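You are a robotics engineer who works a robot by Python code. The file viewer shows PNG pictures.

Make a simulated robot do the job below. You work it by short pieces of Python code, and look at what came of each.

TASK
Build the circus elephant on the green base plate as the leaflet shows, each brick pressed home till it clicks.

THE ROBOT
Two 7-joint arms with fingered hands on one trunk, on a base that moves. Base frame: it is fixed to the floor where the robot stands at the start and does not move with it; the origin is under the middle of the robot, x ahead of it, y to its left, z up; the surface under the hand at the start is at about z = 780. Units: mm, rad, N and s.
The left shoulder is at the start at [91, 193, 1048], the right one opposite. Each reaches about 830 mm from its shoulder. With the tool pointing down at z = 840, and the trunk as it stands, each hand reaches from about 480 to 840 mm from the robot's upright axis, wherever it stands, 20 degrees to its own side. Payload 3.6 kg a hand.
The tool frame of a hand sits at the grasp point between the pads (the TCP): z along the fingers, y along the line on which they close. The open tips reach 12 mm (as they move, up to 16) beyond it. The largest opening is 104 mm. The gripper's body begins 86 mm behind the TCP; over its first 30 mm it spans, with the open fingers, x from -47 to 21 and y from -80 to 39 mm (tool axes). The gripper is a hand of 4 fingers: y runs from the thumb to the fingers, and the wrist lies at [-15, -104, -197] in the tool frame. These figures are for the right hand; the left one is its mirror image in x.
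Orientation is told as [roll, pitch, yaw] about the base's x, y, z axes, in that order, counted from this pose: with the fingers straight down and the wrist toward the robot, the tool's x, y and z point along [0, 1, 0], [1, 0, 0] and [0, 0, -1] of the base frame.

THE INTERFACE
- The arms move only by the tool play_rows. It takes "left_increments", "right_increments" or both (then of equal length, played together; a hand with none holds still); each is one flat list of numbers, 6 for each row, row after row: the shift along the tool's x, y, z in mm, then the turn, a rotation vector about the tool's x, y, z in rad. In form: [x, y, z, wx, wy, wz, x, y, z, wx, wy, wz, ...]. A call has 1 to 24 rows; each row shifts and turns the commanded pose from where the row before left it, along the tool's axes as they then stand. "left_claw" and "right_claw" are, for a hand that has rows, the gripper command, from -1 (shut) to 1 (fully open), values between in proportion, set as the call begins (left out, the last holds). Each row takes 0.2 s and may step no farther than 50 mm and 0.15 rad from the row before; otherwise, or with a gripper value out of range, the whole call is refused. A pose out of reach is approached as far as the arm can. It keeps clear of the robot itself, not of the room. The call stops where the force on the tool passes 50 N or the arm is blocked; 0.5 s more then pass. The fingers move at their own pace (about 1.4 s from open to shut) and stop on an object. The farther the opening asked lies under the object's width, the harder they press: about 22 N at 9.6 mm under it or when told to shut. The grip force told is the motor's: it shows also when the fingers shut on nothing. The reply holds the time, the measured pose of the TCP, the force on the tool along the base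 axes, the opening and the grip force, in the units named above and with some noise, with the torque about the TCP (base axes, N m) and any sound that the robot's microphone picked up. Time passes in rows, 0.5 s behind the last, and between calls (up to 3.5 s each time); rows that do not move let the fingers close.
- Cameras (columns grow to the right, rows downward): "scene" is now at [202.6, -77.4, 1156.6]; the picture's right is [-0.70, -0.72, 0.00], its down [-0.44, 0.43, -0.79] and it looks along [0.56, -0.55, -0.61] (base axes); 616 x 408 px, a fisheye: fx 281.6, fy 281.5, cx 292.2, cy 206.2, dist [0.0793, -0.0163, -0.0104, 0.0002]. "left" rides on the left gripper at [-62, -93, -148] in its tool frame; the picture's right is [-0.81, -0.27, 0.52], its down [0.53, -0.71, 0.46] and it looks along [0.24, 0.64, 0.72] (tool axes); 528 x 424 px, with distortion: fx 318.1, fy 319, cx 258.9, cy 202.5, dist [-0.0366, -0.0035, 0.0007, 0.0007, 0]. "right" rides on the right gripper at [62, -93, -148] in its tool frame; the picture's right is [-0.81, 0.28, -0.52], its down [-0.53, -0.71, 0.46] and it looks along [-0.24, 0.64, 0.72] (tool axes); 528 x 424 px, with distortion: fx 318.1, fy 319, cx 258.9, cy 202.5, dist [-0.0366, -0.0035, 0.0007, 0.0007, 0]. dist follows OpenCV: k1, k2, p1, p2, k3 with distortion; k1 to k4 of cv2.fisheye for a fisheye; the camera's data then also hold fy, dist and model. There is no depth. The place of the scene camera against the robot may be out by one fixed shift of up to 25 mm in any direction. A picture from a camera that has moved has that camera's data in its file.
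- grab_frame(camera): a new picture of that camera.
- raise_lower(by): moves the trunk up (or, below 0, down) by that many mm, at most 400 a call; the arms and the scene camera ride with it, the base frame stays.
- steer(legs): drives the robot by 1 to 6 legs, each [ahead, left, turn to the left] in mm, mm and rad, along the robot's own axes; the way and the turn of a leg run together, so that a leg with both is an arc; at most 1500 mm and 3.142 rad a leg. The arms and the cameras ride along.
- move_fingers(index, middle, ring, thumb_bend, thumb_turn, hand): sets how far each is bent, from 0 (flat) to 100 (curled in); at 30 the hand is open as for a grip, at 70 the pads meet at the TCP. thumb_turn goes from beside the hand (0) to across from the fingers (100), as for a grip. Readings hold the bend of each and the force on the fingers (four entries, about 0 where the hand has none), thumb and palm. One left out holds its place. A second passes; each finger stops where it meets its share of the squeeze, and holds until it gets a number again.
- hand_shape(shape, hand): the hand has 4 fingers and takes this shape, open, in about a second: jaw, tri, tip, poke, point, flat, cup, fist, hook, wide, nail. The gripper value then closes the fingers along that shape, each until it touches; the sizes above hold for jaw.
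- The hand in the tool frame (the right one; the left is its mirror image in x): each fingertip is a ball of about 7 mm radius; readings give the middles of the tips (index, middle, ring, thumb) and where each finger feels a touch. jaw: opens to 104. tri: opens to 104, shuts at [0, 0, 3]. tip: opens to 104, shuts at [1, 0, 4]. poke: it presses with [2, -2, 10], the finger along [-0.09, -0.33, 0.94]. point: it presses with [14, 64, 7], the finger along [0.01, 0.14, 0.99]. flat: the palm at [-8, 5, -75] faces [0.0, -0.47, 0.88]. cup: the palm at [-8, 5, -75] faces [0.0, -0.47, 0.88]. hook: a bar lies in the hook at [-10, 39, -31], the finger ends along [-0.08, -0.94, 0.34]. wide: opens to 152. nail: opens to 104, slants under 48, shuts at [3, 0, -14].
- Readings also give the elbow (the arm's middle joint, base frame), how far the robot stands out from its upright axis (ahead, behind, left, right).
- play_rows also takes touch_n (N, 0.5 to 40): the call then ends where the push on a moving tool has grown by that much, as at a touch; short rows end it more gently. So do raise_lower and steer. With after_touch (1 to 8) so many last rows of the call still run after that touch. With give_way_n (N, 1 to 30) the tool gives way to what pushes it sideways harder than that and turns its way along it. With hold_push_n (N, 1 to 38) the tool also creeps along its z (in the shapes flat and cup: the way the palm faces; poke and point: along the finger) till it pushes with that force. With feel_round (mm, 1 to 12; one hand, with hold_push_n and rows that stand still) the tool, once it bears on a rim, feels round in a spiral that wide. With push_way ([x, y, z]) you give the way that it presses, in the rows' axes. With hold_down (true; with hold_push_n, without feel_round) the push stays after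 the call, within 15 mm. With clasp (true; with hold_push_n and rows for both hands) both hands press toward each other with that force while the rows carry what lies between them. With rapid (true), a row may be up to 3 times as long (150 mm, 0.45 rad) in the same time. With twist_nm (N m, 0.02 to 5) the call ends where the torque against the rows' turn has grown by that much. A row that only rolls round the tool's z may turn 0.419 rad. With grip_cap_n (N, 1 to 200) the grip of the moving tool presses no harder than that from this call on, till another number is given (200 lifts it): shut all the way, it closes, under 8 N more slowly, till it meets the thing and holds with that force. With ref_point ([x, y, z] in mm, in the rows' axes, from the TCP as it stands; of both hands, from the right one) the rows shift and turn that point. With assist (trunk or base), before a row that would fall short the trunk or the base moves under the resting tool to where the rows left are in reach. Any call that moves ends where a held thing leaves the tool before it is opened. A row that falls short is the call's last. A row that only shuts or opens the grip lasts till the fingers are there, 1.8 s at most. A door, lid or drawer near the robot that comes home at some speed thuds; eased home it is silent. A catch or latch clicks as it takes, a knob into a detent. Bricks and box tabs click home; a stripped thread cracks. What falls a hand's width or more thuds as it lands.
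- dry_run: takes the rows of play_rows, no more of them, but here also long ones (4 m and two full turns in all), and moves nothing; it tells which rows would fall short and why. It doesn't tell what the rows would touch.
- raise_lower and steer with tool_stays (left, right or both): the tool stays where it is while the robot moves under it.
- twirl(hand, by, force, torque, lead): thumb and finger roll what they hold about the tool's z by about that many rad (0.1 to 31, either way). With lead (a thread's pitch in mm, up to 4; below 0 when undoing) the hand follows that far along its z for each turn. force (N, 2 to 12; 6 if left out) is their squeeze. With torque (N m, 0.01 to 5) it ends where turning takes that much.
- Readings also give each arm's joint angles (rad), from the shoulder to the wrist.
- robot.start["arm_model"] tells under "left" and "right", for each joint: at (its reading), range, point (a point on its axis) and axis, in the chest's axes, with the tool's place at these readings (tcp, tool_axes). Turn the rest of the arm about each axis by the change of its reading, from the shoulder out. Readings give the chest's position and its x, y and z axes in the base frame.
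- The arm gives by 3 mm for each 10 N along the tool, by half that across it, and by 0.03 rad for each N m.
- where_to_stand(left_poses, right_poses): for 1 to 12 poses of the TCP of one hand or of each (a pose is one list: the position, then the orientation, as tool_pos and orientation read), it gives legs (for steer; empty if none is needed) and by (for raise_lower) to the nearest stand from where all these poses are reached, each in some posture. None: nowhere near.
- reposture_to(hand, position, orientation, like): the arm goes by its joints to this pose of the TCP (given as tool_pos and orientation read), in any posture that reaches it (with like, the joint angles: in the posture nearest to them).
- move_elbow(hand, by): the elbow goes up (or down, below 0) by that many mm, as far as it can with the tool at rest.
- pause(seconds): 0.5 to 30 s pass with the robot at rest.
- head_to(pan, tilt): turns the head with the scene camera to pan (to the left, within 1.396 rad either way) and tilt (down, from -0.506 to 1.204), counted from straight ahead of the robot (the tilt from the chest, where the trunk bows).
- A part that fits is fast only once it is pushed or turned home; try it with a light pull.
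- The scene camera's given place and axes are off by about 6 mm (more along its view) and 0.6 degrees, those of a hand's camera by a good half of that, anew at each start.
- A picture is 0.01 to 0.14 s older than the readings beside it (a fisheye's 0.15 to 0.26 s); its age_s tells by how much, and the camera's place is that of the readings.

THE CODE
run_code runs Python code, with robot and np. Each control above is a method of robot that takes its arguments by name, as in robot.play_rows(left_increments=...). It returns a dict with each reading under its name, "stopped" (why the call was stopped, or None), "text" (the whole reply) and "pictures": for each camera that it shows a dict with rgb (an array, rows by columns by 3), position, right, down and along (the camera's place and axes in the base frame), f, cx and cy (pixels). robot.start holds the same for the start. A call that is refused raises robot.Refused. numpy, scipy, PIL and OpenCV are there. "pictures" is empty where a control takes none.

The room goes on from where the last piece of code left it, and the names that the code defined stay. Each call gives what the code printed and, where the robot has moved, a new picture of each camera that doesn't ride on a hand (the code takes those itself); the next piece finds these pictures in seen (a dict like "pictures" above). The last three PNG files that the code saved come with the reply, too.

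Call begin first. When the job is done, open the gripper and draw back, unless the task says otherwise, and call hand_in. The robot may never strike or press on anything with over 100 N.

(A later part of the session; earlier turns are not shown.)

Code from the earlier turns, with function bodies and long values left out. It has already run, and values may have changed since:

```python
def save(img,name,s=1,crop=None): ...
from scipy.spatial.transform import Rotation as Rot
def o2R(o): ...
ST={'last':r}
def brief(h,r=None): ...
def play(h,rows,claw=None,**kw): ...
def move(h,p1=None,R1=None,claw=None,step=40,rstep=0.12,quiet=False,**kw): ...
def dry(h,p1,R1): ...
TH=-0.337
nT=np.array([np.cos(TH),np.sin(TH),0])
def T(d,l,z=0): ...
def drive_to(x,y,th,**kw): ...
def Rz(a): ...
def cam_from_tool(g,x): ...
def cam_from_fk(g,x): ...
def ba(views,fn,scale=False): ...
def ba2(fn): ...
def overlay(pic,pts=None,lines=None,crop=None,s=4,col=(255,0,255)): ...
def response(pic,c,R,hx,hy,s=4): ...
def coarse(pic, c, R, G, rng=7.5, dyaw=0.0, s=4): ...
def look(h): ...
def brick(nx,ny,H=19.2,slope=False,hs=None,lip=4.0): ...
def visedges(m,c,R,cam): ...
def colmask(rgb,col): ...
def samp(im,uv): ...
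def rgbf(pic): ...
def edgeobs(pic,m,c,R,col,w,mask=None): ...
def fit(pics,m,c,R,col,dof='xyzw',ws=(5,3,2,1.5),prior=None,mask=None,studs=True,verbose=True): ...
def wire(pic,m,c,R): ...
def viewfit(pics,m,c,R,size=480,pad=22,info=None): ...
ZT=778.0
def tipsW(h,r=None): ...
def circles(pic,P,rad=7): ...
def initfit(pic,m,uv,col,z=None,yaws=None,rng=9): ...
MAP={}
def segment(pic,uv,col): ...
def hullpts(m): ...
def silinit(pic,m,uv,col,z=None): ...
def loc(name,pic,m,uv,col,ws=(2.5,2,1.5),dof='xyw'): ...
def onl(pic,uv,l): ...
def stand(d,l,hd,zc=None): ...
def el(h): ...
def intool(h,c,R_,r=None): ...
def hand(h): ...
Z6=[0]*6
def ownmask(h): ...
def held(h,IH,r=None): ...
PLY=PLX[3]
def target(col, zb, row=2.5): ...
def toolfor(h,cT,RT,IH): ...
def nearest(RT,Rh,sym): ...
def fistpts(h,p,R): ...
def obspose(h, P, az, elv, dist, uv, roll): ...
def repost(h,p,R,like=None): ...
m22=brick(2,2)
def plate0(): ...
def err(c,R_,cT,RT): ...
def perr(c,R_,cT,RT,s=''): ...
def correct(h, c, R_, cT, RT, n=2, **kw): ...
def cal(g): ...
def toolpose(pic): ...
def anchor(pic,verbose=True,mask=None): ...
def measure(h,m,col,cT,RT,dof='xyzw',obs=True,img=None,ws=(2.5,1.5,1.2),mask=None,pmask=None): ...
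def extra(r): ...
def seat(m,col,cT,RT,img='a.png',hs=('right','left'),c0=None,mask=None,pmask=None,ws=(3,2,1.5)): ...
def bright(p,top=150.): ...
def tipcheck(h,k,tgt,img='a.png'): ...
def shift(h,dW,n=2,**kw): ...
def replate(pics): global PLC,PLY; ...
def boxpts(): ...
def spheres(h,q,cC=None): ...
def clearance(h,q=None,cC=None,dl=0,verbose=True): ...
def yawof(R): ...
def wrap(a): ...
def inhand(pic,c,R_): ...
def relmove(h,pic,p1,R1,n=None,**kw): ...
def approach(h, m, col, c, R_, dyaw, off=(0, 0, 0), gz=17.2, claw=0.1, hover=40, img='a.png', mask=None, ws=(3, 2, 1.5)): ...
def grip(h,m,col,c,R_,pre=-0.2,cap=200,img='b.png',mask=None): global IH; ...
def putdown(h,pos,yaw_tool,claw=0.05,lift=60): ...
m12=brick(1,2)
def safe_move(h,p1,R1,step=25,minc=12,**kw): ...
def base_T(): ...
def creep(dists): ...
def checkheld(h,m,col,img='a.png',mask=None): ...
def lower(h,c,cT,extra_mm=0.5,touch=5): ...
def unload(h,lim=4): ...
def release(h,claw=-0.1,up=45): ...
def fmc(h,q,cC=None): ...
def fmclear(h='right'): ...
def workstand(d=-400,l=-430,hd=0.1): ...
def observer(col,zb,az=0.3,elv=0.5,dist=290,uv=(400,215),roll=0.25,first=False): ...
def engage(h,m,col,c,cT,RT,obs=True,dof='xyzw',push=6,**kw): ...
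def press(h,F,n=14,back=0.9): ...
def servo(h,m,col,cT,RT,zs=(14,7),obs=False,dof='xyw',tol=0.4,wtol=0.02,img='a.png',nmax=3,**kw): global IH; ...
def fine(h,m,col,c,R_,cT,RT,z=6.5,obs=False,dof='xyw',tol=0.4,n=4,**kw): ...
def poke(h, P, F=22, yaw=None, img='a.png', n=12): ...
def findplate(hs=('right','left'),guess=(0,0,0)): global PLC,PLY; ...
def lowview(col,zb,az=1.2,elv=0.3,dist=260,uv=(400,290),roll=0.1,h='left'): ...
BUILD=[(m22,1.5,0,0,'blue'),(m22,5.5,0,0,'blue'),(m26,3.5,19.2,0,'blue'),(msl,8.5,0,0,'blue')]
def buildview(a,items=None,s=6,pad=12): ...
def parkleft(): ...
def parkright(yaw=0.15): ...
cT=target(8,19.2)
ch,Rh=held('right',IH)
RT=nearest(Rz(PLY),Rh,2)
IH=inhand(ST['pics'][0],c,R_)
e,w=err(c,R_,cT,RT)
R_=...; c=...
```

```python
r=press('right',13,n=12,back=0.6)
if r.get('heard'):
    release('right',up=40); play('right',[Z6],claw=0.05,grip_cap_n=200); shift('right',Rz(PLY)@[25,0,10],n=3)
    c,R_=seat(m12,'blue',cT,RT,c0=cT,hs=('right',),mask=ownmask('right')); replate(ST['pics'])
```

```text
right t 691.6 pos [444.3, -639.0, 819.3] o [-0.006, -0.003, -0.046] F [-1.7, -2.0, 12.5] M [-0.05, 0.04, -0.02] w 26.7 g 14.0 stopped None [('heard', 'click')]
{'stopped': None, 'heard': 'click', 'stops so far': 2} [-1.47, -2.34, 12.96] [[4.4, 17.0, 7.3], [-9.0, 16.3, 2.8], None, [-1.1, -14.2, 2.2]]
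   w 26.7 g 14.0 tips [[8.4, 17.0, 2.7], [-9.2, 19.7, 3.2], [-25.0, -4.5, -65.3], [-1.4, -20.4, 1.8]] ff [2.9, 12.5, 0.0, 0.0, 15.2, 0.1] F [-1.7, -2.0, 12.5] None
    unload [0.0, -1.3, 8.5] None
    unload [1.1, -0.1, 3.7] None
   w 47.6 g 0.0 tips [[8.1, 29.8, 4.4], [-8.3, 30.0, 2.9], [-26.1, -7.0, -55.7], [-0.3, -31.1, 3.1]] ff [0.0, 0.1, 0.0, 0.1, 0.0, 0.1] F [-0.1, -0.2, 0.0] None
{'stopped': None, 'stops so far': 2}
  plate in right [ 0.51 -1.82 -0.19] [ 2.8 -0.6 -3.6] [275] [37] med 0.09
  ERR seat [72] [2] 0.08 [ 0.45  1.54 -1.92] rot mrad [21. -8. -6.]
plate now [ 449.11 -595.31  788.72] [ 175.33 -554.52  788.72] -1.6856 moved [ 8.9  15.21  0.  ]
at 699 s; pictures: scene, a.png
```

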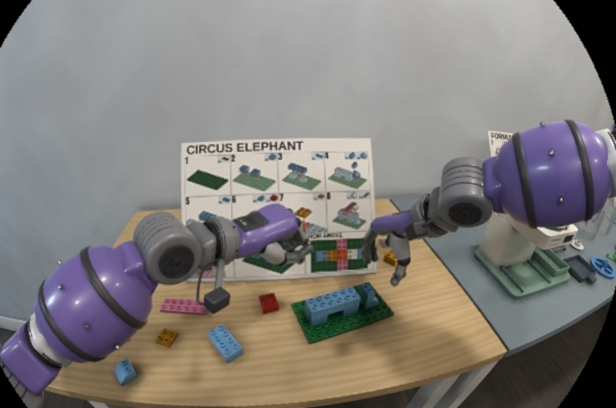

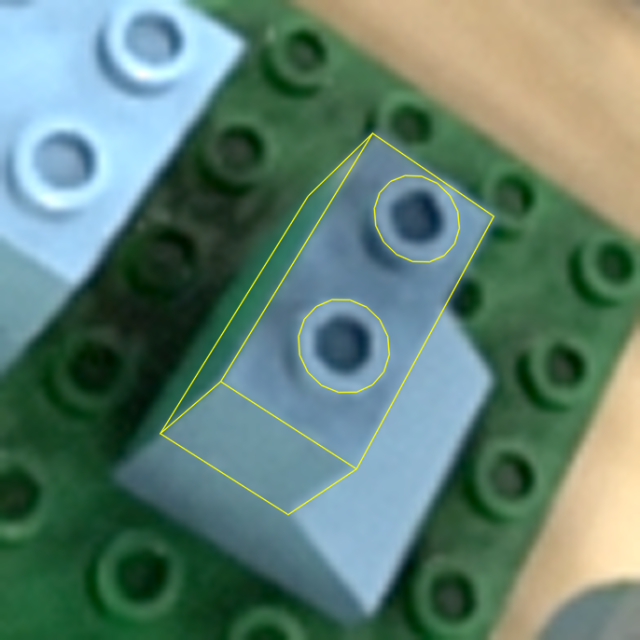

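```python
BUILD.append((m12,8,19.2,0,'blue'))
parkleft(); parkright(-0.1)
P=T(-400,60); drive_to(P[0],P[1],TH-0.45)
P=T(-320,80); drive_to(P[0],P[1],TH-0.45)
m24=brick(4,2); c,y=MAP['b24']; y=wrap(y+np.pi); print(y-TH)
dry('right',c+[0,0,18],o2R([0,0,y-np.pi/2]))
move('right',c+[0,0,80],o2R([0,0,y-np.pi/2]),claw=0.05); el('right')
g=look('right'); c,R_,info=fit([g],m24,c,Rz(y),'blue',dof='xyw',ws=(6,4,2.5,1.5),mask=ownmask('right'))
save(overlay(g,None,wire(g,m24,c,R_),s=1.5),'a.png')
```

```text
tcp [   8.22 -194.63 1000.6 ] elbow [-368.37   88.47 1097.1 ] wrist [-122.97  -63.89 1125.51] q [1.464, 1.723, -0.648, 2.41, 1.939, -0.492, -0.251]
   tcp [ 104.21 -580.5   919.5 ] elbow [-150.54 -808.77 1246.7 ] wrist [  -0.96 -597.29 1117.53] q [0.106, 2.323, 0.496, 2.29, 1.251, -0.876, 1.517]
[112.3, 177.2, -0.81] None
[190.7, 171.6, -0.788] None
0.595376451359469
every row is in reach
right fingertips at the last pose, as now bent (base frame): [[484.0, -401.0, 792.0], [468.0, -406.0, 793.0], [441.0, -370.0, 852.0], [458.0, -337.0, 793.0]]
right t 712.6 pos [466.2, -369.8, 860.0] o [0.0, 0.0, -1.317] F [0.2, 0.7, -0.5] M [-0.06, 0.0, 0.0] w 53.3 g 0.1 stopped None []
   tcp [ 116.89 -336.05  860.  ] elbow [-188.43 -387.93 1173.4 ] wrist [  45.87 -257.02 1056.15] q [-0.461, 2.491, 0.902, 1.925, 1.161, -1.241, 1.874]
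fit [ 466.28 -370.58  778.  ] rpy [0.0, 0.0, 0.26] [142] [5] med 0.12 sd [0.06 0.06 0.07]
at 713 s; pictures: scene, a.png
```

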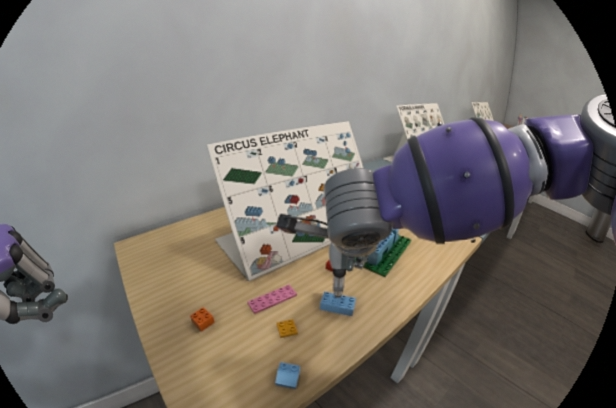

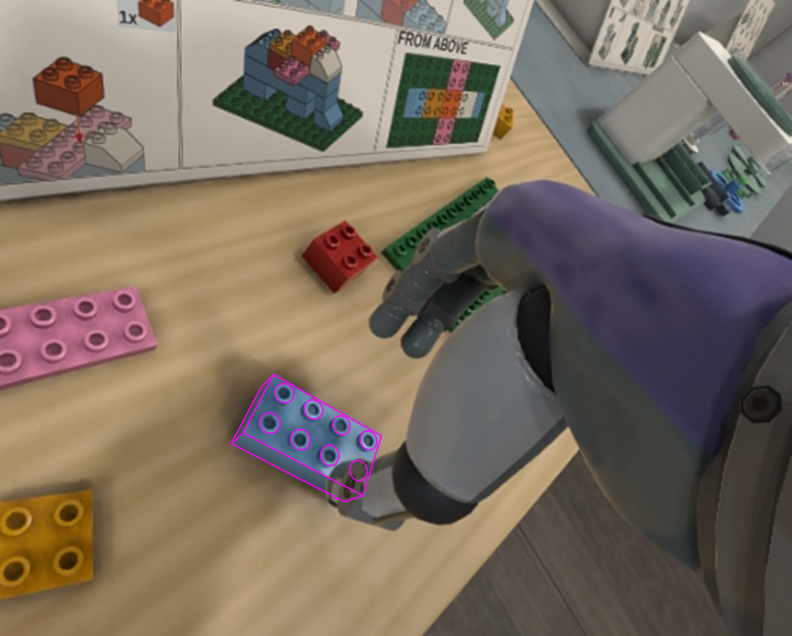

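```python
c,R_=approach('right',m24,'blue',c,R_,-np.pi/2,off=(1.0,0,0),gz=17.8,claw=0.05)
c,R_=grip('right',m24,'blue',c,R_)
shift('right',[0,0,30],n=5); shift('right',[0,0,80],n=3); hand('right')
move('right',T(80,-300,910),o2R([0,0,TH-0.4]),quiet=True); el('right')
P=T(-420,50); drive_to(P[0],P[1],TH+0.1)
workstand(l=-420); hand('right')
cT=target(6.5,38.4); ch,Rh=held('right',IH); RT=nearest(Rz(PLY),Rh,2)
move('right',*toolfor('right',cT+[0,0,60],RT,IH),quiet=True)
move('right',*toolfor('right',cT+[0,0,16],RT,IH),step=15); el('right')
observer(6.5,45,first=True)
c,R_=measure('right',m24,'blue',cT,RT,dof='xyzw',img='c.png',ws=(5,3,2,1.5))
```

```text
fit [ 465.96 -370.86  778.  ] rpy [0.0, 0.0, 0.255] [97] [5] med 0.14 sd [0.07 0.07 0.08]
fit [ 465.71 -370.42  778.  ] rpy [0.0, 0.0, 0.258] [88] [5] med 0.14 sd [0.08 0.1  0.1 ]
fit [ 466.25 -370.45  778.  ] rpy [0.0, 0.0, 0.256] [93] [6] med 0.13 sd [0.06 0.07 0.07]
  in tool [ 0.45  0.19 17.94] yaw err -0.003 None [0.2, -0.1, 0.1]
   w 28.7 g 4.8 tips [[8.9, 18.8, 4.2], [-9.4, 20.8, 3.7], [-24.9, -7.1, -55.3], [0.7, -24.3, 3.1]] ff [1.4, 0.5, 0.1, 0.0, 1.9, 0.0] F [-0.4, -0.1, 0.2] None
   w 24.6 g 22.9 tips [[9.3, 17.6, 4.7], [-9.1, 18.8, 3.1], [-25.6, -5.4, -63.2], [-0.3, -22.1, 3.1]] ff [10.7, 8.8, 0.0, 0.0, 19.4, 0.0] F [-0.1, 0.1, 0.6] None
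fit [ 465.17 -368.8   778.  ] rpy [0.0, 0.0, 0.281] [90] [5] med 0.13 sd [0.07 0.08 0.07]
  IH [-0.18 -1.6  17.97] [-3.14 -0.   -0.02] [[7.4, 14.1, 4.6], [-9.2, 15.5, 2.9], None, [-0.4, -17.1, 2.5]]
   w 23.8 g 22.0 tips [[9.0, 18.4, 4.5], [-9.1, 18.8, 3.1], [-25.8, -5.1, -65.1], [-0.3, -22.1, 3.1]] ff [11.4, 9.1, 0.0, 0.0, 20.7, 0.1] F [-0.6, -0.5, 0.0] None
   tcp [  79.15 -300.    911.4 ] elbow [-264.56 -420.74 1160.3 ] wrist [ -23.61 -270.1  1108.56] q [-0.396, 2.206, 1.066, 2.161, 1.19, -1.114, 1.279]
[86.9, 169.6, -0.233] None
[-48.7, -275.1, -0.226] None
   w 23.2 g 22.3 tips [[8.6, 17.9, 4.7], [-9.1, 19.2, 4.1], [-25.8, -5.1, -65.1], [1.1, -21.3, 2.7]] ff [13.1, 7.8, 0.0, 0.0, 20.9, 0.0] F [-0.1, 0.3, 0.0] None
right t 734.8 pos [447.6, -618.8, 856.2] o [-0.001, -0.003, -0.138] F [0.4, -0.5, -0.3] M [0.02, 0.02, -0.03] w 23.2 g 21.7 stopped None []
   tcp [ 181.67 -577.2   856.2 ] elbow [ -93.05 -828.89 1128.4 ] wrist [  83.14 -612.15 1053.72] q [-0.492, 2.112, 0.962, 2.002, 1.126, -0.899, 1.072]
left t 736.1 pos [413.1, -258.8, 998.9] o [0.132, -0.597, -1.412] F [0.7, 0.3, 0.5] M [0.03, -0.01, 0.02] w 0.0 g 0.1 stopped None []
   tcp [  30.08 -248.85  998.9 ] elbow [-288.81   96.96 1028.9 ] wrist [ -75.65  -81.59 1104.16] q [1.555, 1.374, -0.716, 2.32, 1.943, -0.6, -0.414]
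   tcp [ 199.4 -455.7  904. ] elbow [-80.96 -66.51 936.5 ] wrist [  94.33 -286.56 1007.6 ] q [1.707, 0.459, -1.103, 1.716, 1.145, -0.595, -0.084]
  plate in right [-0.91  0.86 -0.9 ] [ 1.4  1.1 -0.9] [281] [34] med 0.10
  plate in left [-0.52  0.49  0.09] [ 1.1 -1.2 -3.8] [236] [31] med 0.14
  ERR prior [ 0.13  0.77 15.99] rot mrad [2. 3. 3.]
  ERR 6dof  [-0.35  0.61 15.59] rot mrad [-21.  26.  -0.]
  ERR fit   [68, 58] [5, 4] 0.21 [ 0.23  1.09 15.45] rot mrad [ 2.  3. -3.]
at 739 s; pictures: scene, a.png, b.png, c.png
```

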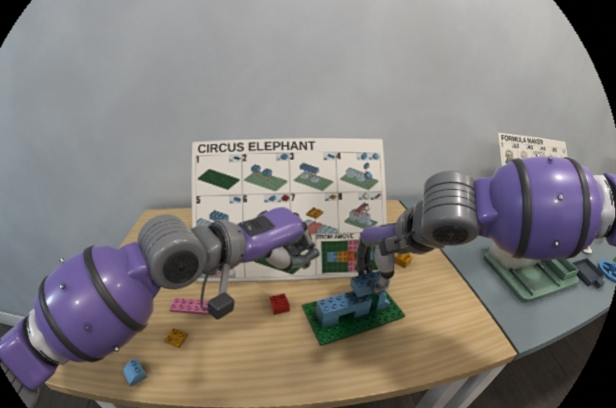

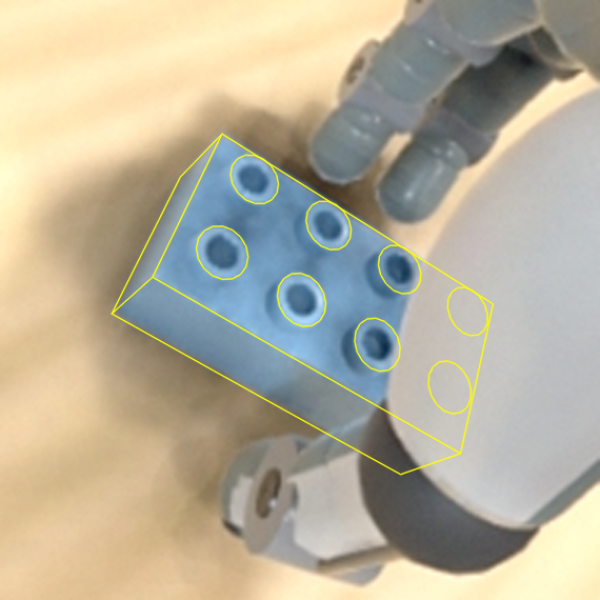

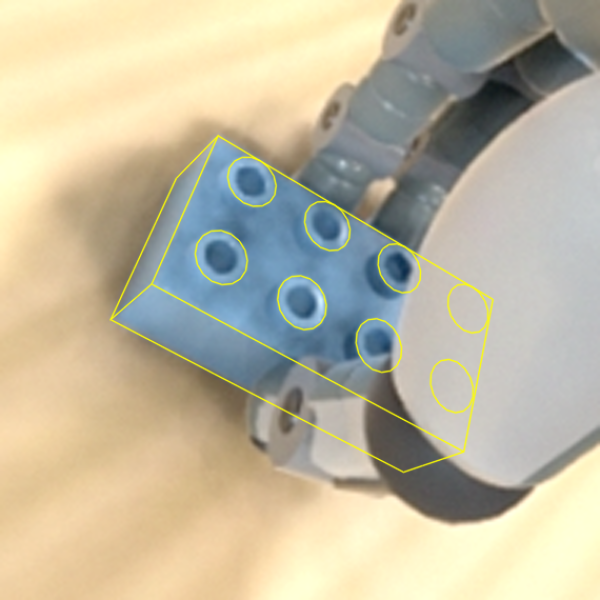

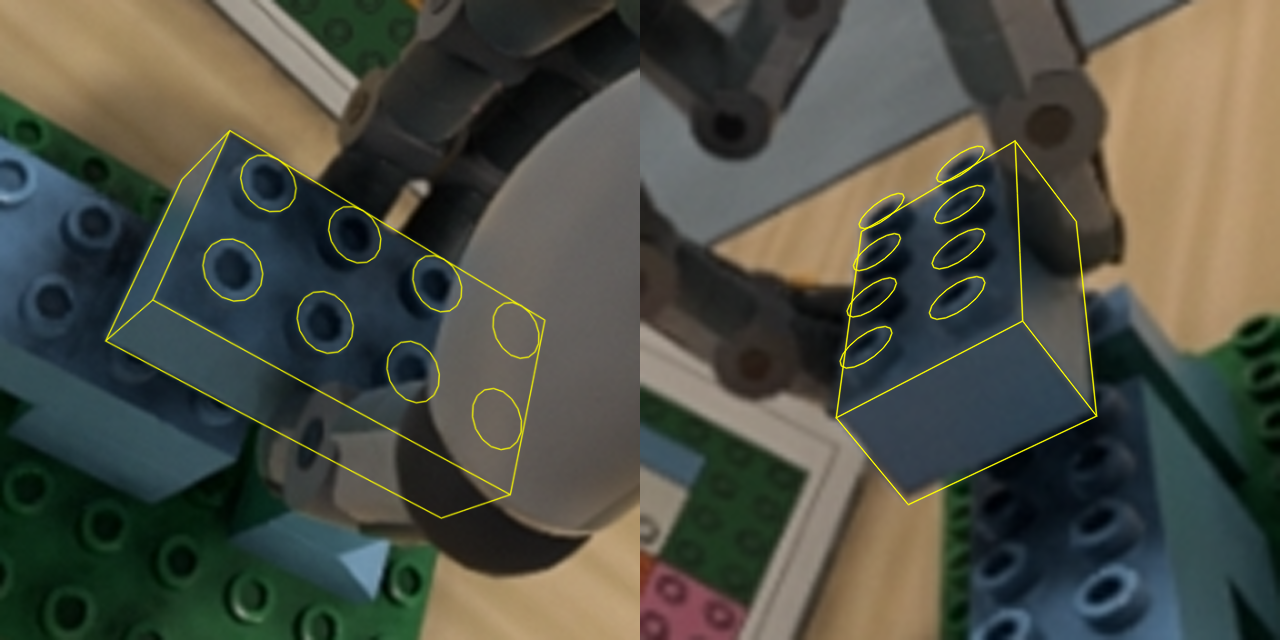

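```python
def align(h,m,col,cT,RT,z=7,n=2,**kw):
    global IH
    for i in range(n):
        c,R_=measure(h,m,col,cT,RT,dof='xyzuvw',img='a.png',**kw)
        IH=inhand(ST['pics'][0],c,R_); e,w=err(c,R_,cT,RT)
        w2=np.where(np.abs(w)>0.010,w*0.8,0)
        r=correct(h,c,R_,cT+[0,0,z],Rot.from_rotvec(-Rz(PLY)@w2).as_matrix()@R_,touch_n=4)
        if r['stopped']: print(r['stopped']); break
    return measure(h,m,col,cT,RT,dof='xyzuvw',img='a.png',**kw)
c,R_=align('right',m24,'blue',cT,RT,ws=(3,2,1.5))
c,R_=fine('right',m24,'blue',c,R_,cT,RT,obs=True,dof='xyzuvw',tol=0.5,n=2)
e,w=err(c,R_,cT,RT)
if np.abs(e[:2]).max()<0.7 and abs(w[2])<0.02: c,R_=engage('right',m24,'blue',c,cT,RT,dof='xyzuvw',push=7)
```

```text
plate in right [-0.86  0.82 -0.87] [ 1.8  0.7 -1.8] [282] [34] med 0.10
  plate in left [-0.42  0.31 -0.06] [-0.5 -1.7 -4.3] [250] [33] med 0.14
  ERR prior [ 0.13  0.78 15.97] rot mrad [2. 3. 3.]
  ERR 6dof  [-0.39  0.6  15.62] rot mrad [-19.  26.   0.]
  ERR fit   [81, 84] [5, 8] 0.15 [-0.39  0.6  15.62] rot mrad [-19.  26.   0.]
  plate in right [-0.54  0.38 -0.34] [ 0.5 -0.9 -1.8] [275] [31] med 0.10
  plate in left [-0.45  0.34 -0.  ] [-0.4 -2.  -3.8] [234] [35] med 0.15
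  ERR prior [0.35 0.16 6.99] rot mrad [-9.  4. -0.]
  ERR 6dof  [0.38 0.29 6.98] rot mrad [-0.  1.  8.]
  ERR fit   [73, 87] [5, 8] 0.17 [0.38 0.29 6.98] rot mrad [-0.  1.  8.]
  plate in right [ 0.18  0.67 -0.11] [-0.1 -1.2 -1.4] [264] [32] med 0.10
  plate in left [-0.44  0.28 -0.02] [-0.7 -1.8 -4.3] [240] [35] med 0.14
  ERR prior [ 0.11 -0.7   7.01] rot mrad [-0.  1.  8.]
  ERR 6dof  [ 0.12 -0.84  7.03] rot mrad [-5. -0.  8.]
  ERR fit   [78, 92] [5, 8] 0.17 [ 0.12 -0.84  7.03] rot mrad [-5. -0.  8.]
  plate in right [ 0.02  0.15 -0.79] [ 0.1 -0.1 -1.1] [274] [32] med 0.11
  plate in left [-0.43  0.29 -0.02] [-0.5 -2.1 -3.7] [235] [34] med 0.15
  ERR prior [-0.56  0.63  8.02] rot mrad [0. 0. 8.]
  ERR 6dof  [-0.56  0.47  8.02] rot mrad [-6. -2. 11.]
  ERR fit   [75, 70] [5, 8] 0.13 [-0.56  0.47  8.02] rot mrad [-6. -2. 11.]
  plate in right [-0.35  0.86 -0.77] [ 0.7 -0.1 -1.9] [270] [33] med 0.12
  plate in left [-0.43  0.23 -0.07] [-1.  -2.4 -4.3] [232] [35] med 0.14
  ERR prior [0.41 0.31 5.97] rot mrad [-0.  0.  8.]
  ERR 6dof  [0.41 0.21 5.98] rot mrad [-3. -1. 11.]
  ERR fit   [72, 81] [5, 8] 0.16 [0.41 0.21 5.98] rot mrad [-3. -1. 11.]
right t 747.7 pos [446.2, -618.6, 844.8] o [-0.015, -0.016, -0.137] F [-0.2, -0.2, 0.8] M [0.01, 0.02, -0.03] w 23.4 g 22.1 stopped stopped in row 9 (right hand): the force on the tool changed by as much as was asked; the commanded pose now lies on the row's line, as far along as the tool got []
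right t 749.0 pos [446.4, -618.5, 844.3] o [-0.015, -0.017, -0.137] F [-0.5, -1.6, 6.7] M [0.06, 0.04, -0.03] w 23.5 g 21.9 stopped None []
{'stopped': None, 'stops so far': 2} [-0.94, -0.72, 5.67]
  plate in right [-0.91  0.9   0.02] [ 0.9 -0.8  2.7] [279] [32] med 0.11
  plate in left [-0.78  0.53 -0.04] [-0.2 -1.9  1.1] [241] [35] med 0.17
  ERR prior [0.07 0.4  2.69] rot mrad [2. 1. 4.]
  ERR 6dof  [ 0.17 -0.04  3.29] rot mrad [-5. -4. -5.]
  ERR fit   [64, 78] [5, 8] 0.15 [ 0.17 -0.04  3.29] rot mrad [-5. -4. -5.]
at 750 s; pictures: scene, a.png
```

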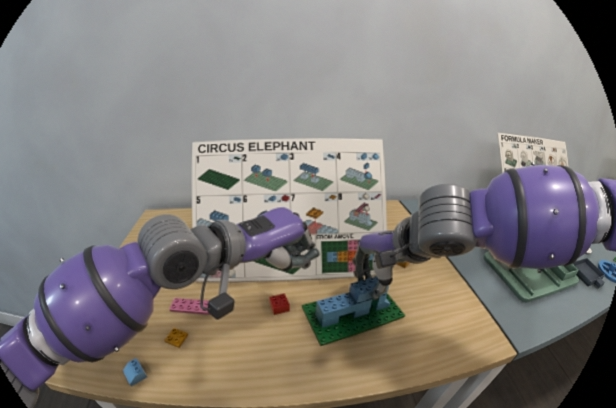

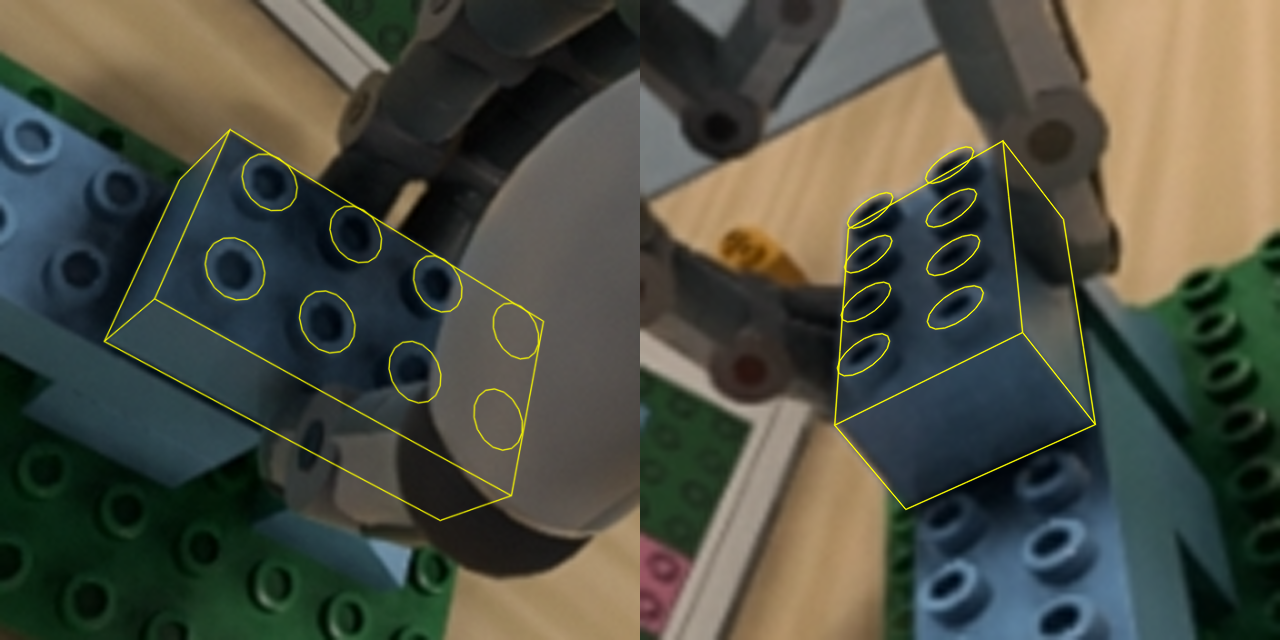

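```python
r=press('right',26)
if r.get('heard'):
    release('right',up=35); shift('right',Rz(PLY)@[35,0,15],n=3)
    c,R_=seat(m24,'blue',cT,RT,c0=cT); replate(ST['pics'])
```

```text
right t 752.5 pos [448.3, -618.1, 837.7] o [-0.014, -0.027, -0.137] F [-1.9, 0.4, 25.8] M [0.04, 0.13, -0.03] w 25.5 g 21.9 stopped None [('heard', 'click')]
{'stopped': None, 'heard': 'click', 'stops so far': 2} [-2.54, -0.75, 25.23] [[9.8, 13.2, 2.9], [-10.2, 13.9, 2.3], None, [-0.1, -18.0, 3.5]]
   w 25.5 g 21.9 tips [[9.1, 16.8, 3.9], [-9.4, 17.7, 2.4], [-25.8, -5.1, -65.1], [-0.6, -23.2, 3.2]] ff [12.3, 11.0, 0.0, 0.0, 25.1, 0.0] F [-1.9, 0.4, 25.8] None
    unload [0.8, -1.8, 14.6] None
    unload [1.8, -0.7, 8.9] None
    unload [2.0, 1.4, 5.5] None
    unload [-1.3, 0.0, 6.1] None
    unload [1.2, 0.3, 3.3] None
   w 46.5 g 0.1 tips [[8.4, 29.1, 3.9], [-8.1, 29.1, 4.1], [-24.9, -7.8, -56.2], [-1.6, -30.9, 3.0]] ff [0.0, 0.0, 0.0, 0.0, 0.1, 0.0] F [-0.1, 0.3, -0.4] None
{'stopped': None, 'stops so far': 2}
  plate in right [-2.27  0.72 -0.16] [ 2.  -0.8  6. ] [253] [28] med 0.12
  plate in left [-2.76 -0.16 -0.07] [-1.7 -3.6  4.1] [245] [35] med 0.13
  ERR seat [125, 116] [8, 8] 0.15 [-0.24  0.02  0.31] rot mrad [-9.  4.  1.]
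plate now [ 446.57 -595.03  788.72] [ 172.84 -555.1   788.72] -1.6806 moved [ 6.37 15.49  0.  ]
at 761 s; pictures: scene, a.png
```

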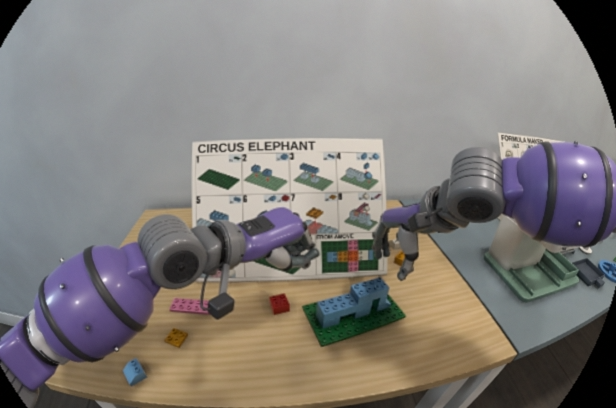

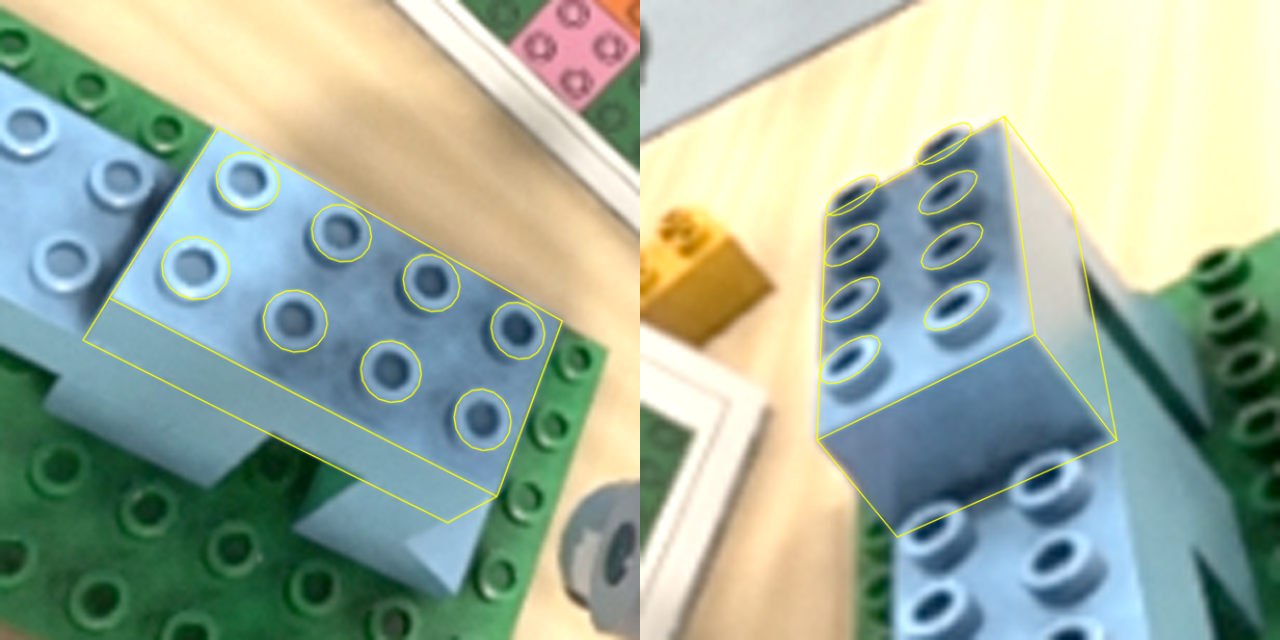

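```python
BUILD.append((m24,6.5,38.4,0,'blue'))
parkleft(); parkright()
P=T(-400,-280); drive_to(P[0],P[1],TH+0.1)
c=np.array([523,-473.7,ZT]); y=-0.11
dry('right',c+[0,0,18],o2R([0,0,y]))
move('right',c+[0,0,110],o2R([0,0,y]),claw=0.0,quiet=True); move('right',c+[0,0,65],o2R([0,0,y])); el('right'); clearance('right')
g=look('right'); c,R_,info=fit([g],m22,c,Rz(y),'red',dof='xyw',ws=(6,4,2.5,1.5),mask=ownmask('right'))
save(overlay(g,None,wire(g,m22,c,R_),s=1.5),'a.png')
```

```text
tcp [   9.04 -180.04  999.6 ] elbow [-372.7    98.08 1091.5 ] wrist [-126.47  -51.62 1122.49] q [1.56, 1.702, -0.735, 2.41, 1.902, -0.511, -0.222]
   tcp [ 107.79 -562.29  919.9 ] elbow [-133.04 -855.41 1140.2 ] wrist [   8.95 -602.82 1116.43] q [-0.278, 1.99, 1.018, 2.281, 1.257, -1.094, 1.059]
[-1.6, -144.3, -0.237] None
every row is in reach
right fingertips at the last pose, as now bent (base frame): [[554.0, -471.0, 792.0], [552.0, -487.0, 792.0], [514.0, -499.0, 851.0], [493.0, -473.0, 793.0]]
right t 769.8 pos [524.0, -473.7, 843.1] o [0.003, -0.006, -0.114] F [0.3, 0.0, 0.2] M [0.0, 0.03, 0.05] w 52.2 g 0.0 stopped None []
   tcp [ 205.8  -414.99  843.1 ] elbow [ -65.58 -666.26 1125.3 ] wrist [ 105.69 -454.6  1039.69] q [-0.539, 2.236, 0.967, 1.894, 1.145, -0.834, 1.075]
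   leaflet [(63, 'mid'), (67, 'idx'), (73, 'knuckle')] wall [(373, 'knuckle'), (385, 'mid'), (389, 'idx')]
fit [ 520.87 -473.2   778.  ] rpy [0.0, 0.0, -0.112] [84] [3] med 0.13 sd [0.13 0.08 0.14]
at 770 s; pictures: scene, a.png
```

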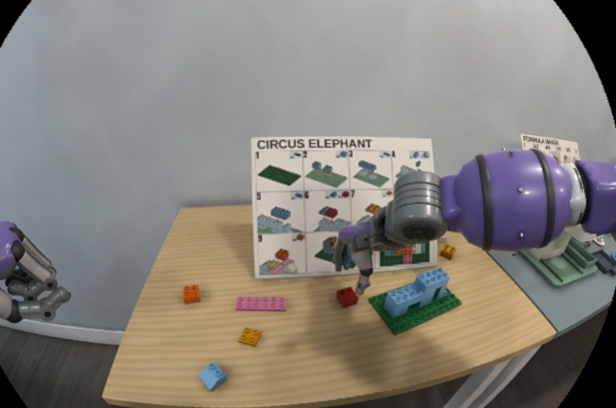

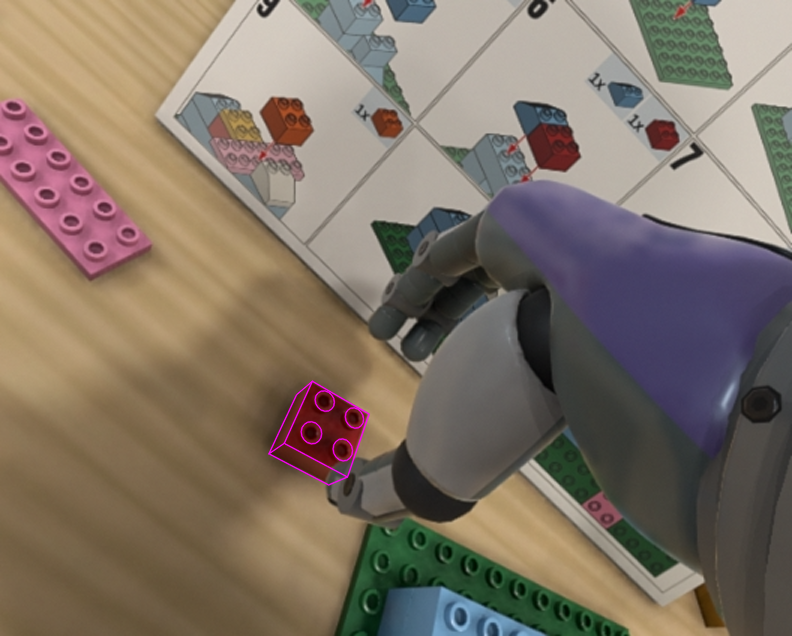

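```python
R_=Rz(yawof(R_)-np.pi/2)
c,R_=approach('right',m22,'red',c,R_,np.pi/2,off=(-1.0,0,0),gz=17.8,claw=0.0)
c,R_=grip('right',m22,'red',c,R_)
shift('right',[0,0,30],n=5); shift('right',[0,0,80]-30*nT,n=3); hand('right')
workstand(l=-410); hand('right')
cT=target(3.5,38.4); ch,Rh=held('right',IH); RT=nearest(Rz(PLY),Rh,4)
ex=Rz(PLY)[:,0]
move('right',*toolfor('right',cT+[0,0,60]-4*ex,RT,IH),quiet=True)
move('right',*toolfor('right',cT+[0,0,30]-4*ex,RT,IH),step=15); el('right')
observer(3.5,48,first=True)
c,R_=measure('right',m22,'red',cT,RT,dof='xyzuvw',img='c.png',ws=(5,3,2,1.5))
```

```text
fit [ 521.16 -473.3   778.  ] rpy [0.0, 0.0, -1.682] [80] [3] med 0.15 sd [0.1  0.08 0.14]
fit [ 520.78 -473.8   778.  ] rpy [0.0, 0.0, -1.682] [74] [3] med 0.14 sd [0.12 0.08 0.12]
fit [ 521.56 -473.94  778.  ] rpy [0.0, 0.0, -1.679] [70] [3] med 0.10 sd [0.11 0.07 0.11]
  in tool [-1.19 -0.38 18.54] yaw err 0.002 None [-0.4, -0.3, -0.9]
   w 28.9 g 5.2 tips [[8.9, 21.2, 4.1], [-8.9, 21.7, 4.0], [-24.8, -7.4, -58.9], [-0.4, -20.9, 3.1]] ff [2.4, 2.6, 0.0, 0.0, 4.9, 0.1] F [-1.1, -0.2, -0.2] None
   w 24.8 g 21.9 tips [[8.9, 21.2, 4.1], [-8.9, 20.5, 4.1], [-25.8, -5.4, -65.5], [0.8, -19.1, 3.3]] ff [10.8, 10.8, 0.1, 0.0, 21.6, 0.0] F [0.7, 0.1, 0.1] None
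fit [ 522.25 -473.86  778.  ] rpy [0.0, 0.0, -1.698] [71] [2] med 0.14 sd [0.18 0.08 0.13]
  IH [-1.04  0.29 18.58] [ 3.14 -0.01 -3.13] [[9.0, 16.7, 4.3], [-8.9, 16.2, 3.7], None, [2.0, -15.1, 4.4]]
   w 24.4 g 21.5 tips [[8.9, 21.2, 4.1], [-8.9, 20.5, 4.1], [-25.0, -5.0, -65.6], [0.8, -19.1, 3.3]] ff [10.7, 10.7, 0.1, 0.0, 21.5, 0.1] F [0.9, 0.9, -0.2] None
[-43.7, -264.3, -0.234] None
   w 23.8 g 22.0 tips [[8.9, 21.2, 4.1], [-8.9, 20.5, 4.1], [-25.0, -5.0, -65.6], [0.0, -20.2, 3.7]] ff [10.2, 10.8, 0.1, 0.1, 21.0, 0.0] F [-0.6, -0.4, -0.6] None
right t 785.9 pos [449.5, -565.4, 871.3] o [-0.008, 0.001, -0.095] F [0.0, 0.2, -0.5] M [0.0, 0.04, -0.02] w 23.8 g 21.8 stopped None []
   tcp [ 165.81 -526.17  871.3 ] elbow [ -78.31 -800.52 1146.3 ] wrist [  65.12 -564.41 1068.92] q [-0.431, 2.225, 0.965, 2.063, 1.155, -0.935, 1.166]
left t 787.2 pos [412.8, -261.1, 999.7] o [0.132, -0.6, -1.411] F [0.6, 0.7, -0.1] M [-0.01, 0.0, -0.03] w 0.0 g 0.1 stopped None []
   tcp [  30.55 -251.12  999.7 ] elbow [-284.15  102.72 1029.9 ] wrist [ -75.48  -82.58 1103.92] q [1.585, 1.375, -0.733, 2.339, 1.902, -0.59, -0.356]
   tcp [ 185.55 -410.75  910.6 ] elbow [-99.28 -29.06 935.5 ] wrist [  79.24 -241.73 1011.52] q [1.672, 0.586, -1.038, 1.819, 1.213, -0.616, -0.122]
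  plate in right [-0.52  0.08 -0.73] [-1.7 -0.8 -0.2] [251] [31] med 0.14
  plate in left [-0.14  0.46 -0.02] [ 0.3 -0.9  2.1] [284] [36] med 0.15
  ERR prior [-4.31 -0.94 30.72] rot mrad [-3.  2.  1.]
  ERR 6dof  [-4.31 -1.32 30.32] rot mrad [-24. -10.  -6.]
  ERR fit   [45, 60] [3, 3] 0.18 [-4.31 -1.32 30.32] rot mrad [-24. -10.  -6.]
at 791 s; pictures: scene, a.png, b.png, c.png
```

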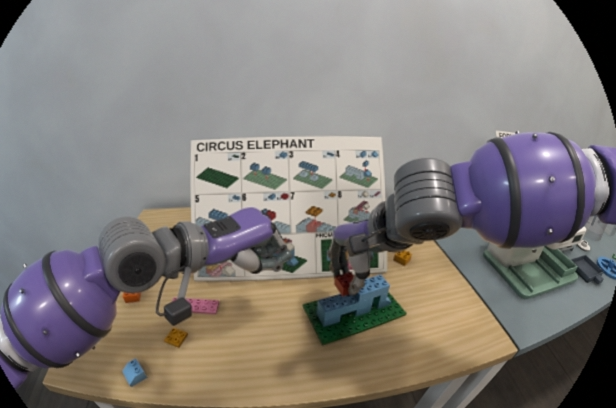

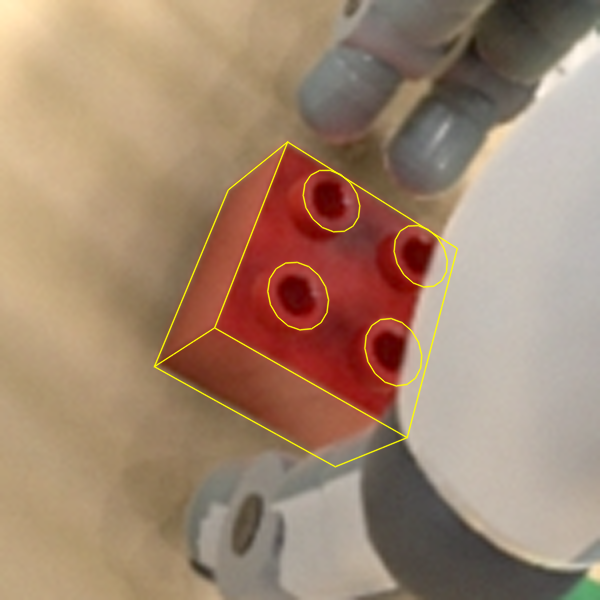

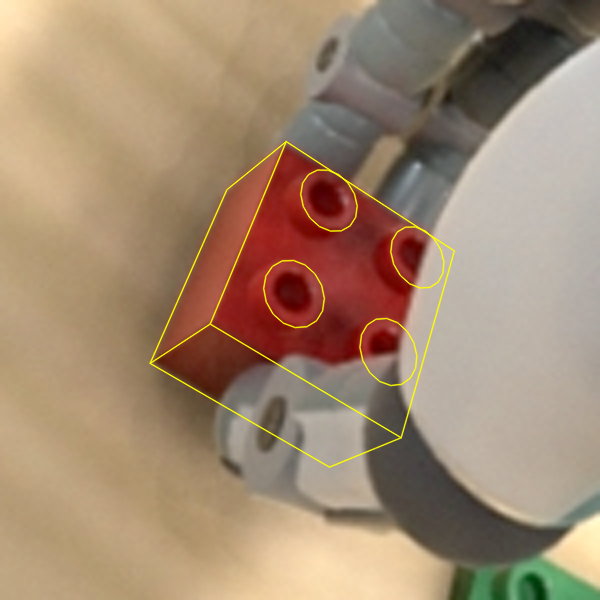

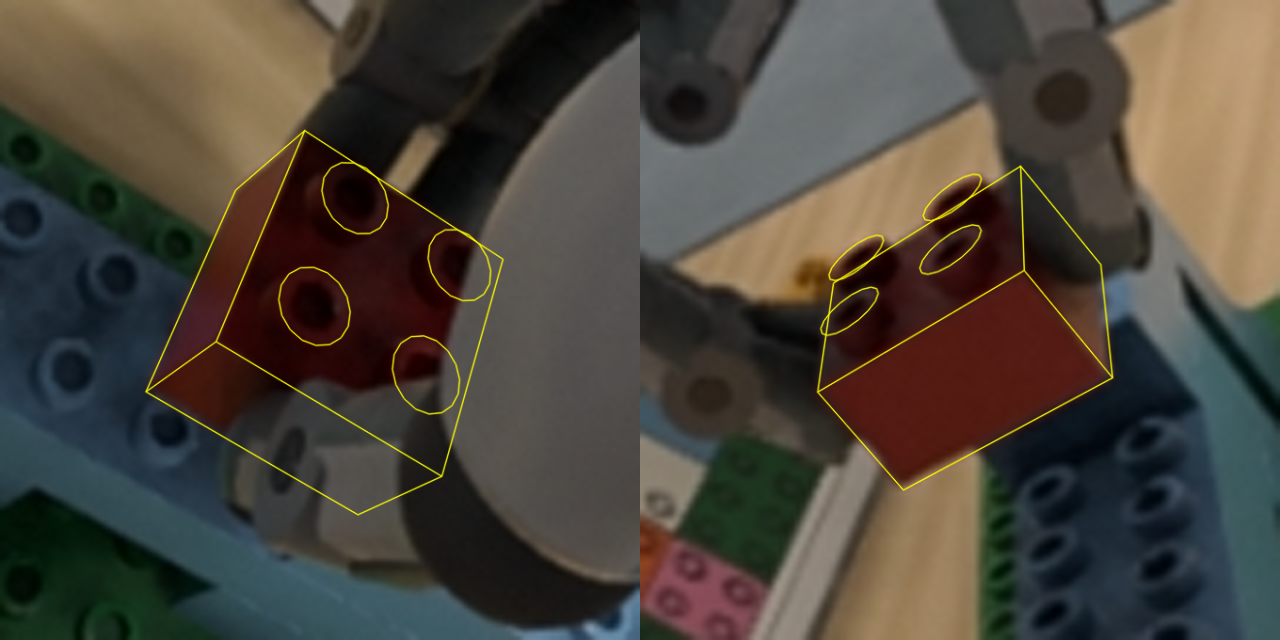

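```python
import inspect
X=Rz(PLY)[:,0]
c,R_=measure('right',m22,'red',cT,RT,dof='xyzuvw',img='a.png')
IH=inhand(ST['pics'][0],c,R_)
r=correct('right',c,R_,cT-2.0*X+[0,0,26],RT,touch_n=4); print(r['stopped'])
c,R_=measure('right',m22,'red',cT,RT,dof='xyzuvw',img='b.png')
```

```text
plate in right [-0.5   0.12 -0.69] [-1.1 -0.5 -0.1] [247] [31] med 0.14
  plate in left [-0.16  0.24 -0.06] [ 0.1 -1.4  1.8] [282] [36] med 0.15
  ERR prior [-4.3  -0.97 30.66] rot mrad [-2.  1.  1.]
  ERR 6dof  [-4.36 -1.28 30.3 ] rot mrad [-21. -11. -10.]
  ERR fit   [48, 54] [3, 3] 0.14 [-4.36 -1.28 30.3 ] rot mrad [-21. -11. -10.]
None
  plate in right [-0.37  0.13 -0.45] [-1.5 -2.2  0.8] [245] [31] med 0.14
  plate in left [-0.17  0.37 -0.04] [ 0.2 -1.5  2. ] [264] [35] med 0.14
  ERR prior [-1.44  0.05 25.28] rot mrad [2. 2. 6.]
  ERR 6dof  [-1.61 -0.12 25.33] rot mrad [ 1. 14. 11.]
  ERR fit   [48, 53] [3, 3] 0.11 [-1.61 -0.12 25.33] rot mrad [ 1. 14. 11.]
at 793 s; pictures: scene, a.png, b.png
```

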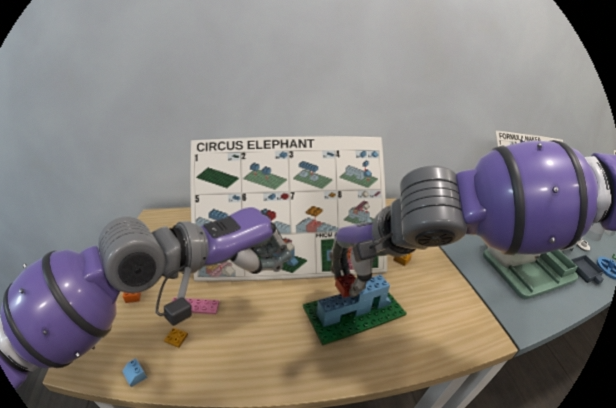

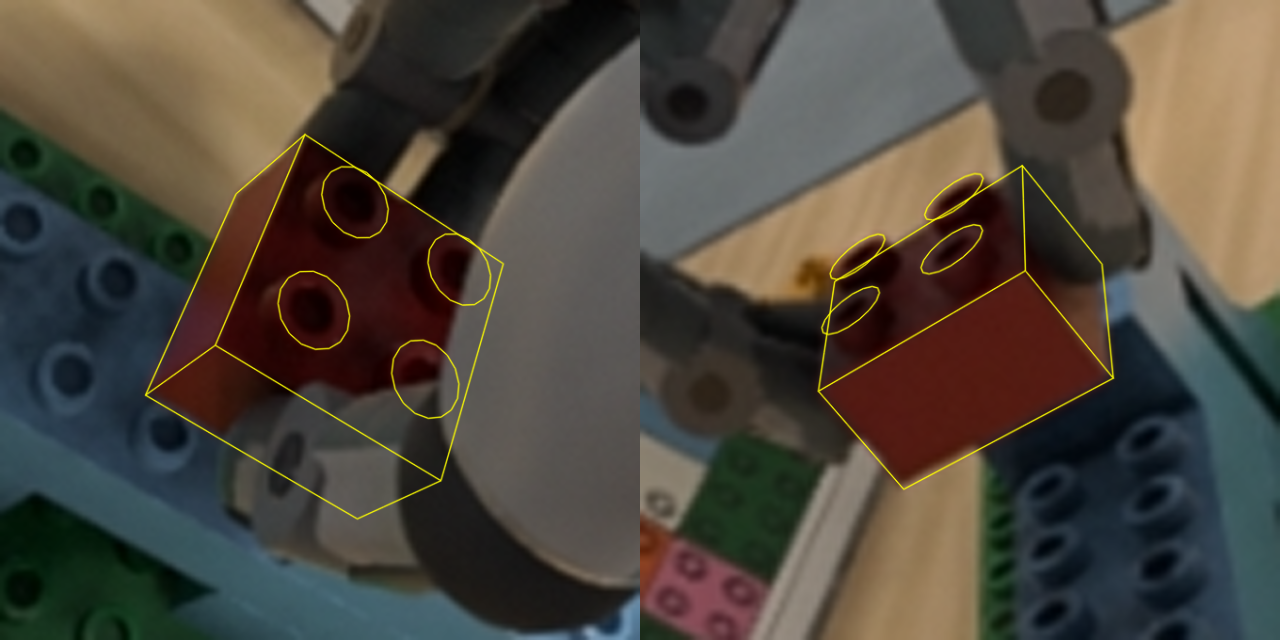

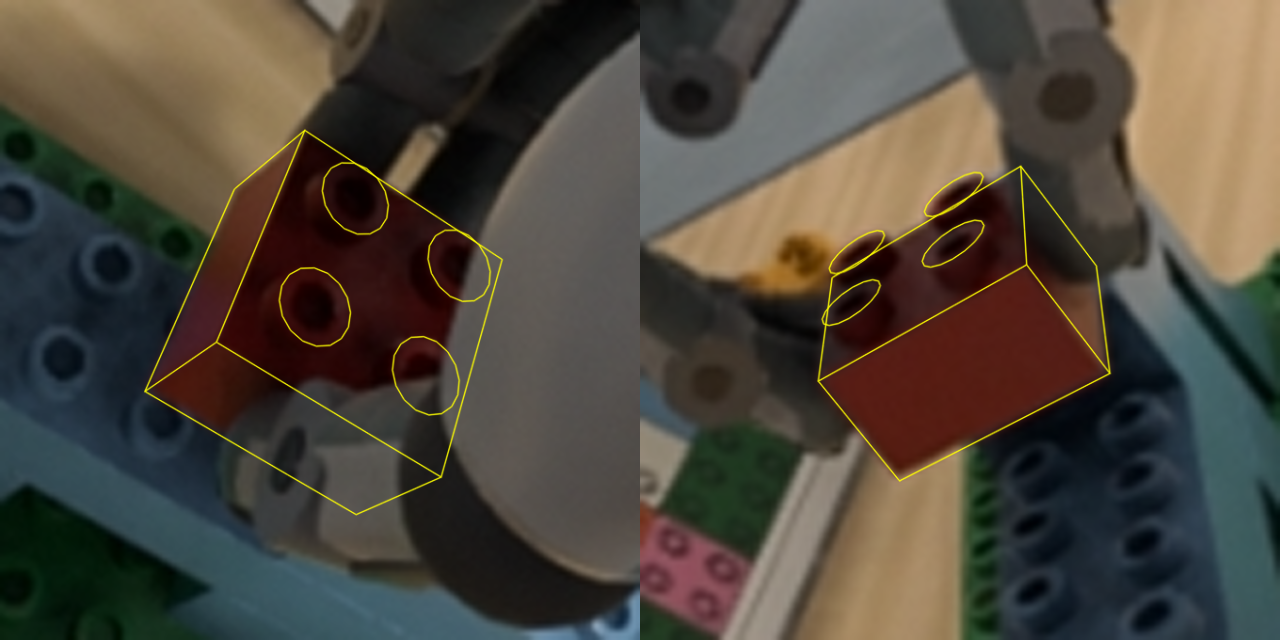

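```python
r=shift('right',[0,0,-18],n=8,touch_n=3); brief('right'); print(r['stopped'], r['right_fingertips'])
c,R_=measure('right',m22,'red',cT,RT,dof='xyzuvw',img='b.png')
```

```text
right t 794.5 pos [448.5, -567.1, 849.4] o [0.007, -0.023, -0.077] F [-0.3, -0.3, -0.4] M [0.02, 0.0, 0.03] w 23.3 g 22.5 stopped None []
None [[8.9, 20.2, 3.5], [-9.1, 19.8, 4.0], [-25.0, -5.0, -65.6], [-0.2, -20.1, 3.1]]
  plate in right [-0.87  0.67 -0.78] [-2.9 -2.7  1.7] [237] [29] med 0.13
  plate in left [-0.16  0.25 -0.09] [-0.3 -2.4  1.9] [236] [34] med 0.15
  ERR prior [-1.61 -0.83  7.62] rot mrad [2. 3. 6.]
  ERR 6dof  [-0.98 -0.76  7.49] rot mrad [ 5. 11. 43.]
  ERR fit   [57, 56] [3, 3] 0.14 [-0.98 -0.76  7.49] rot mrad [ 5. 11. 43.]
at 795 s; pictures: scene, b.png
```

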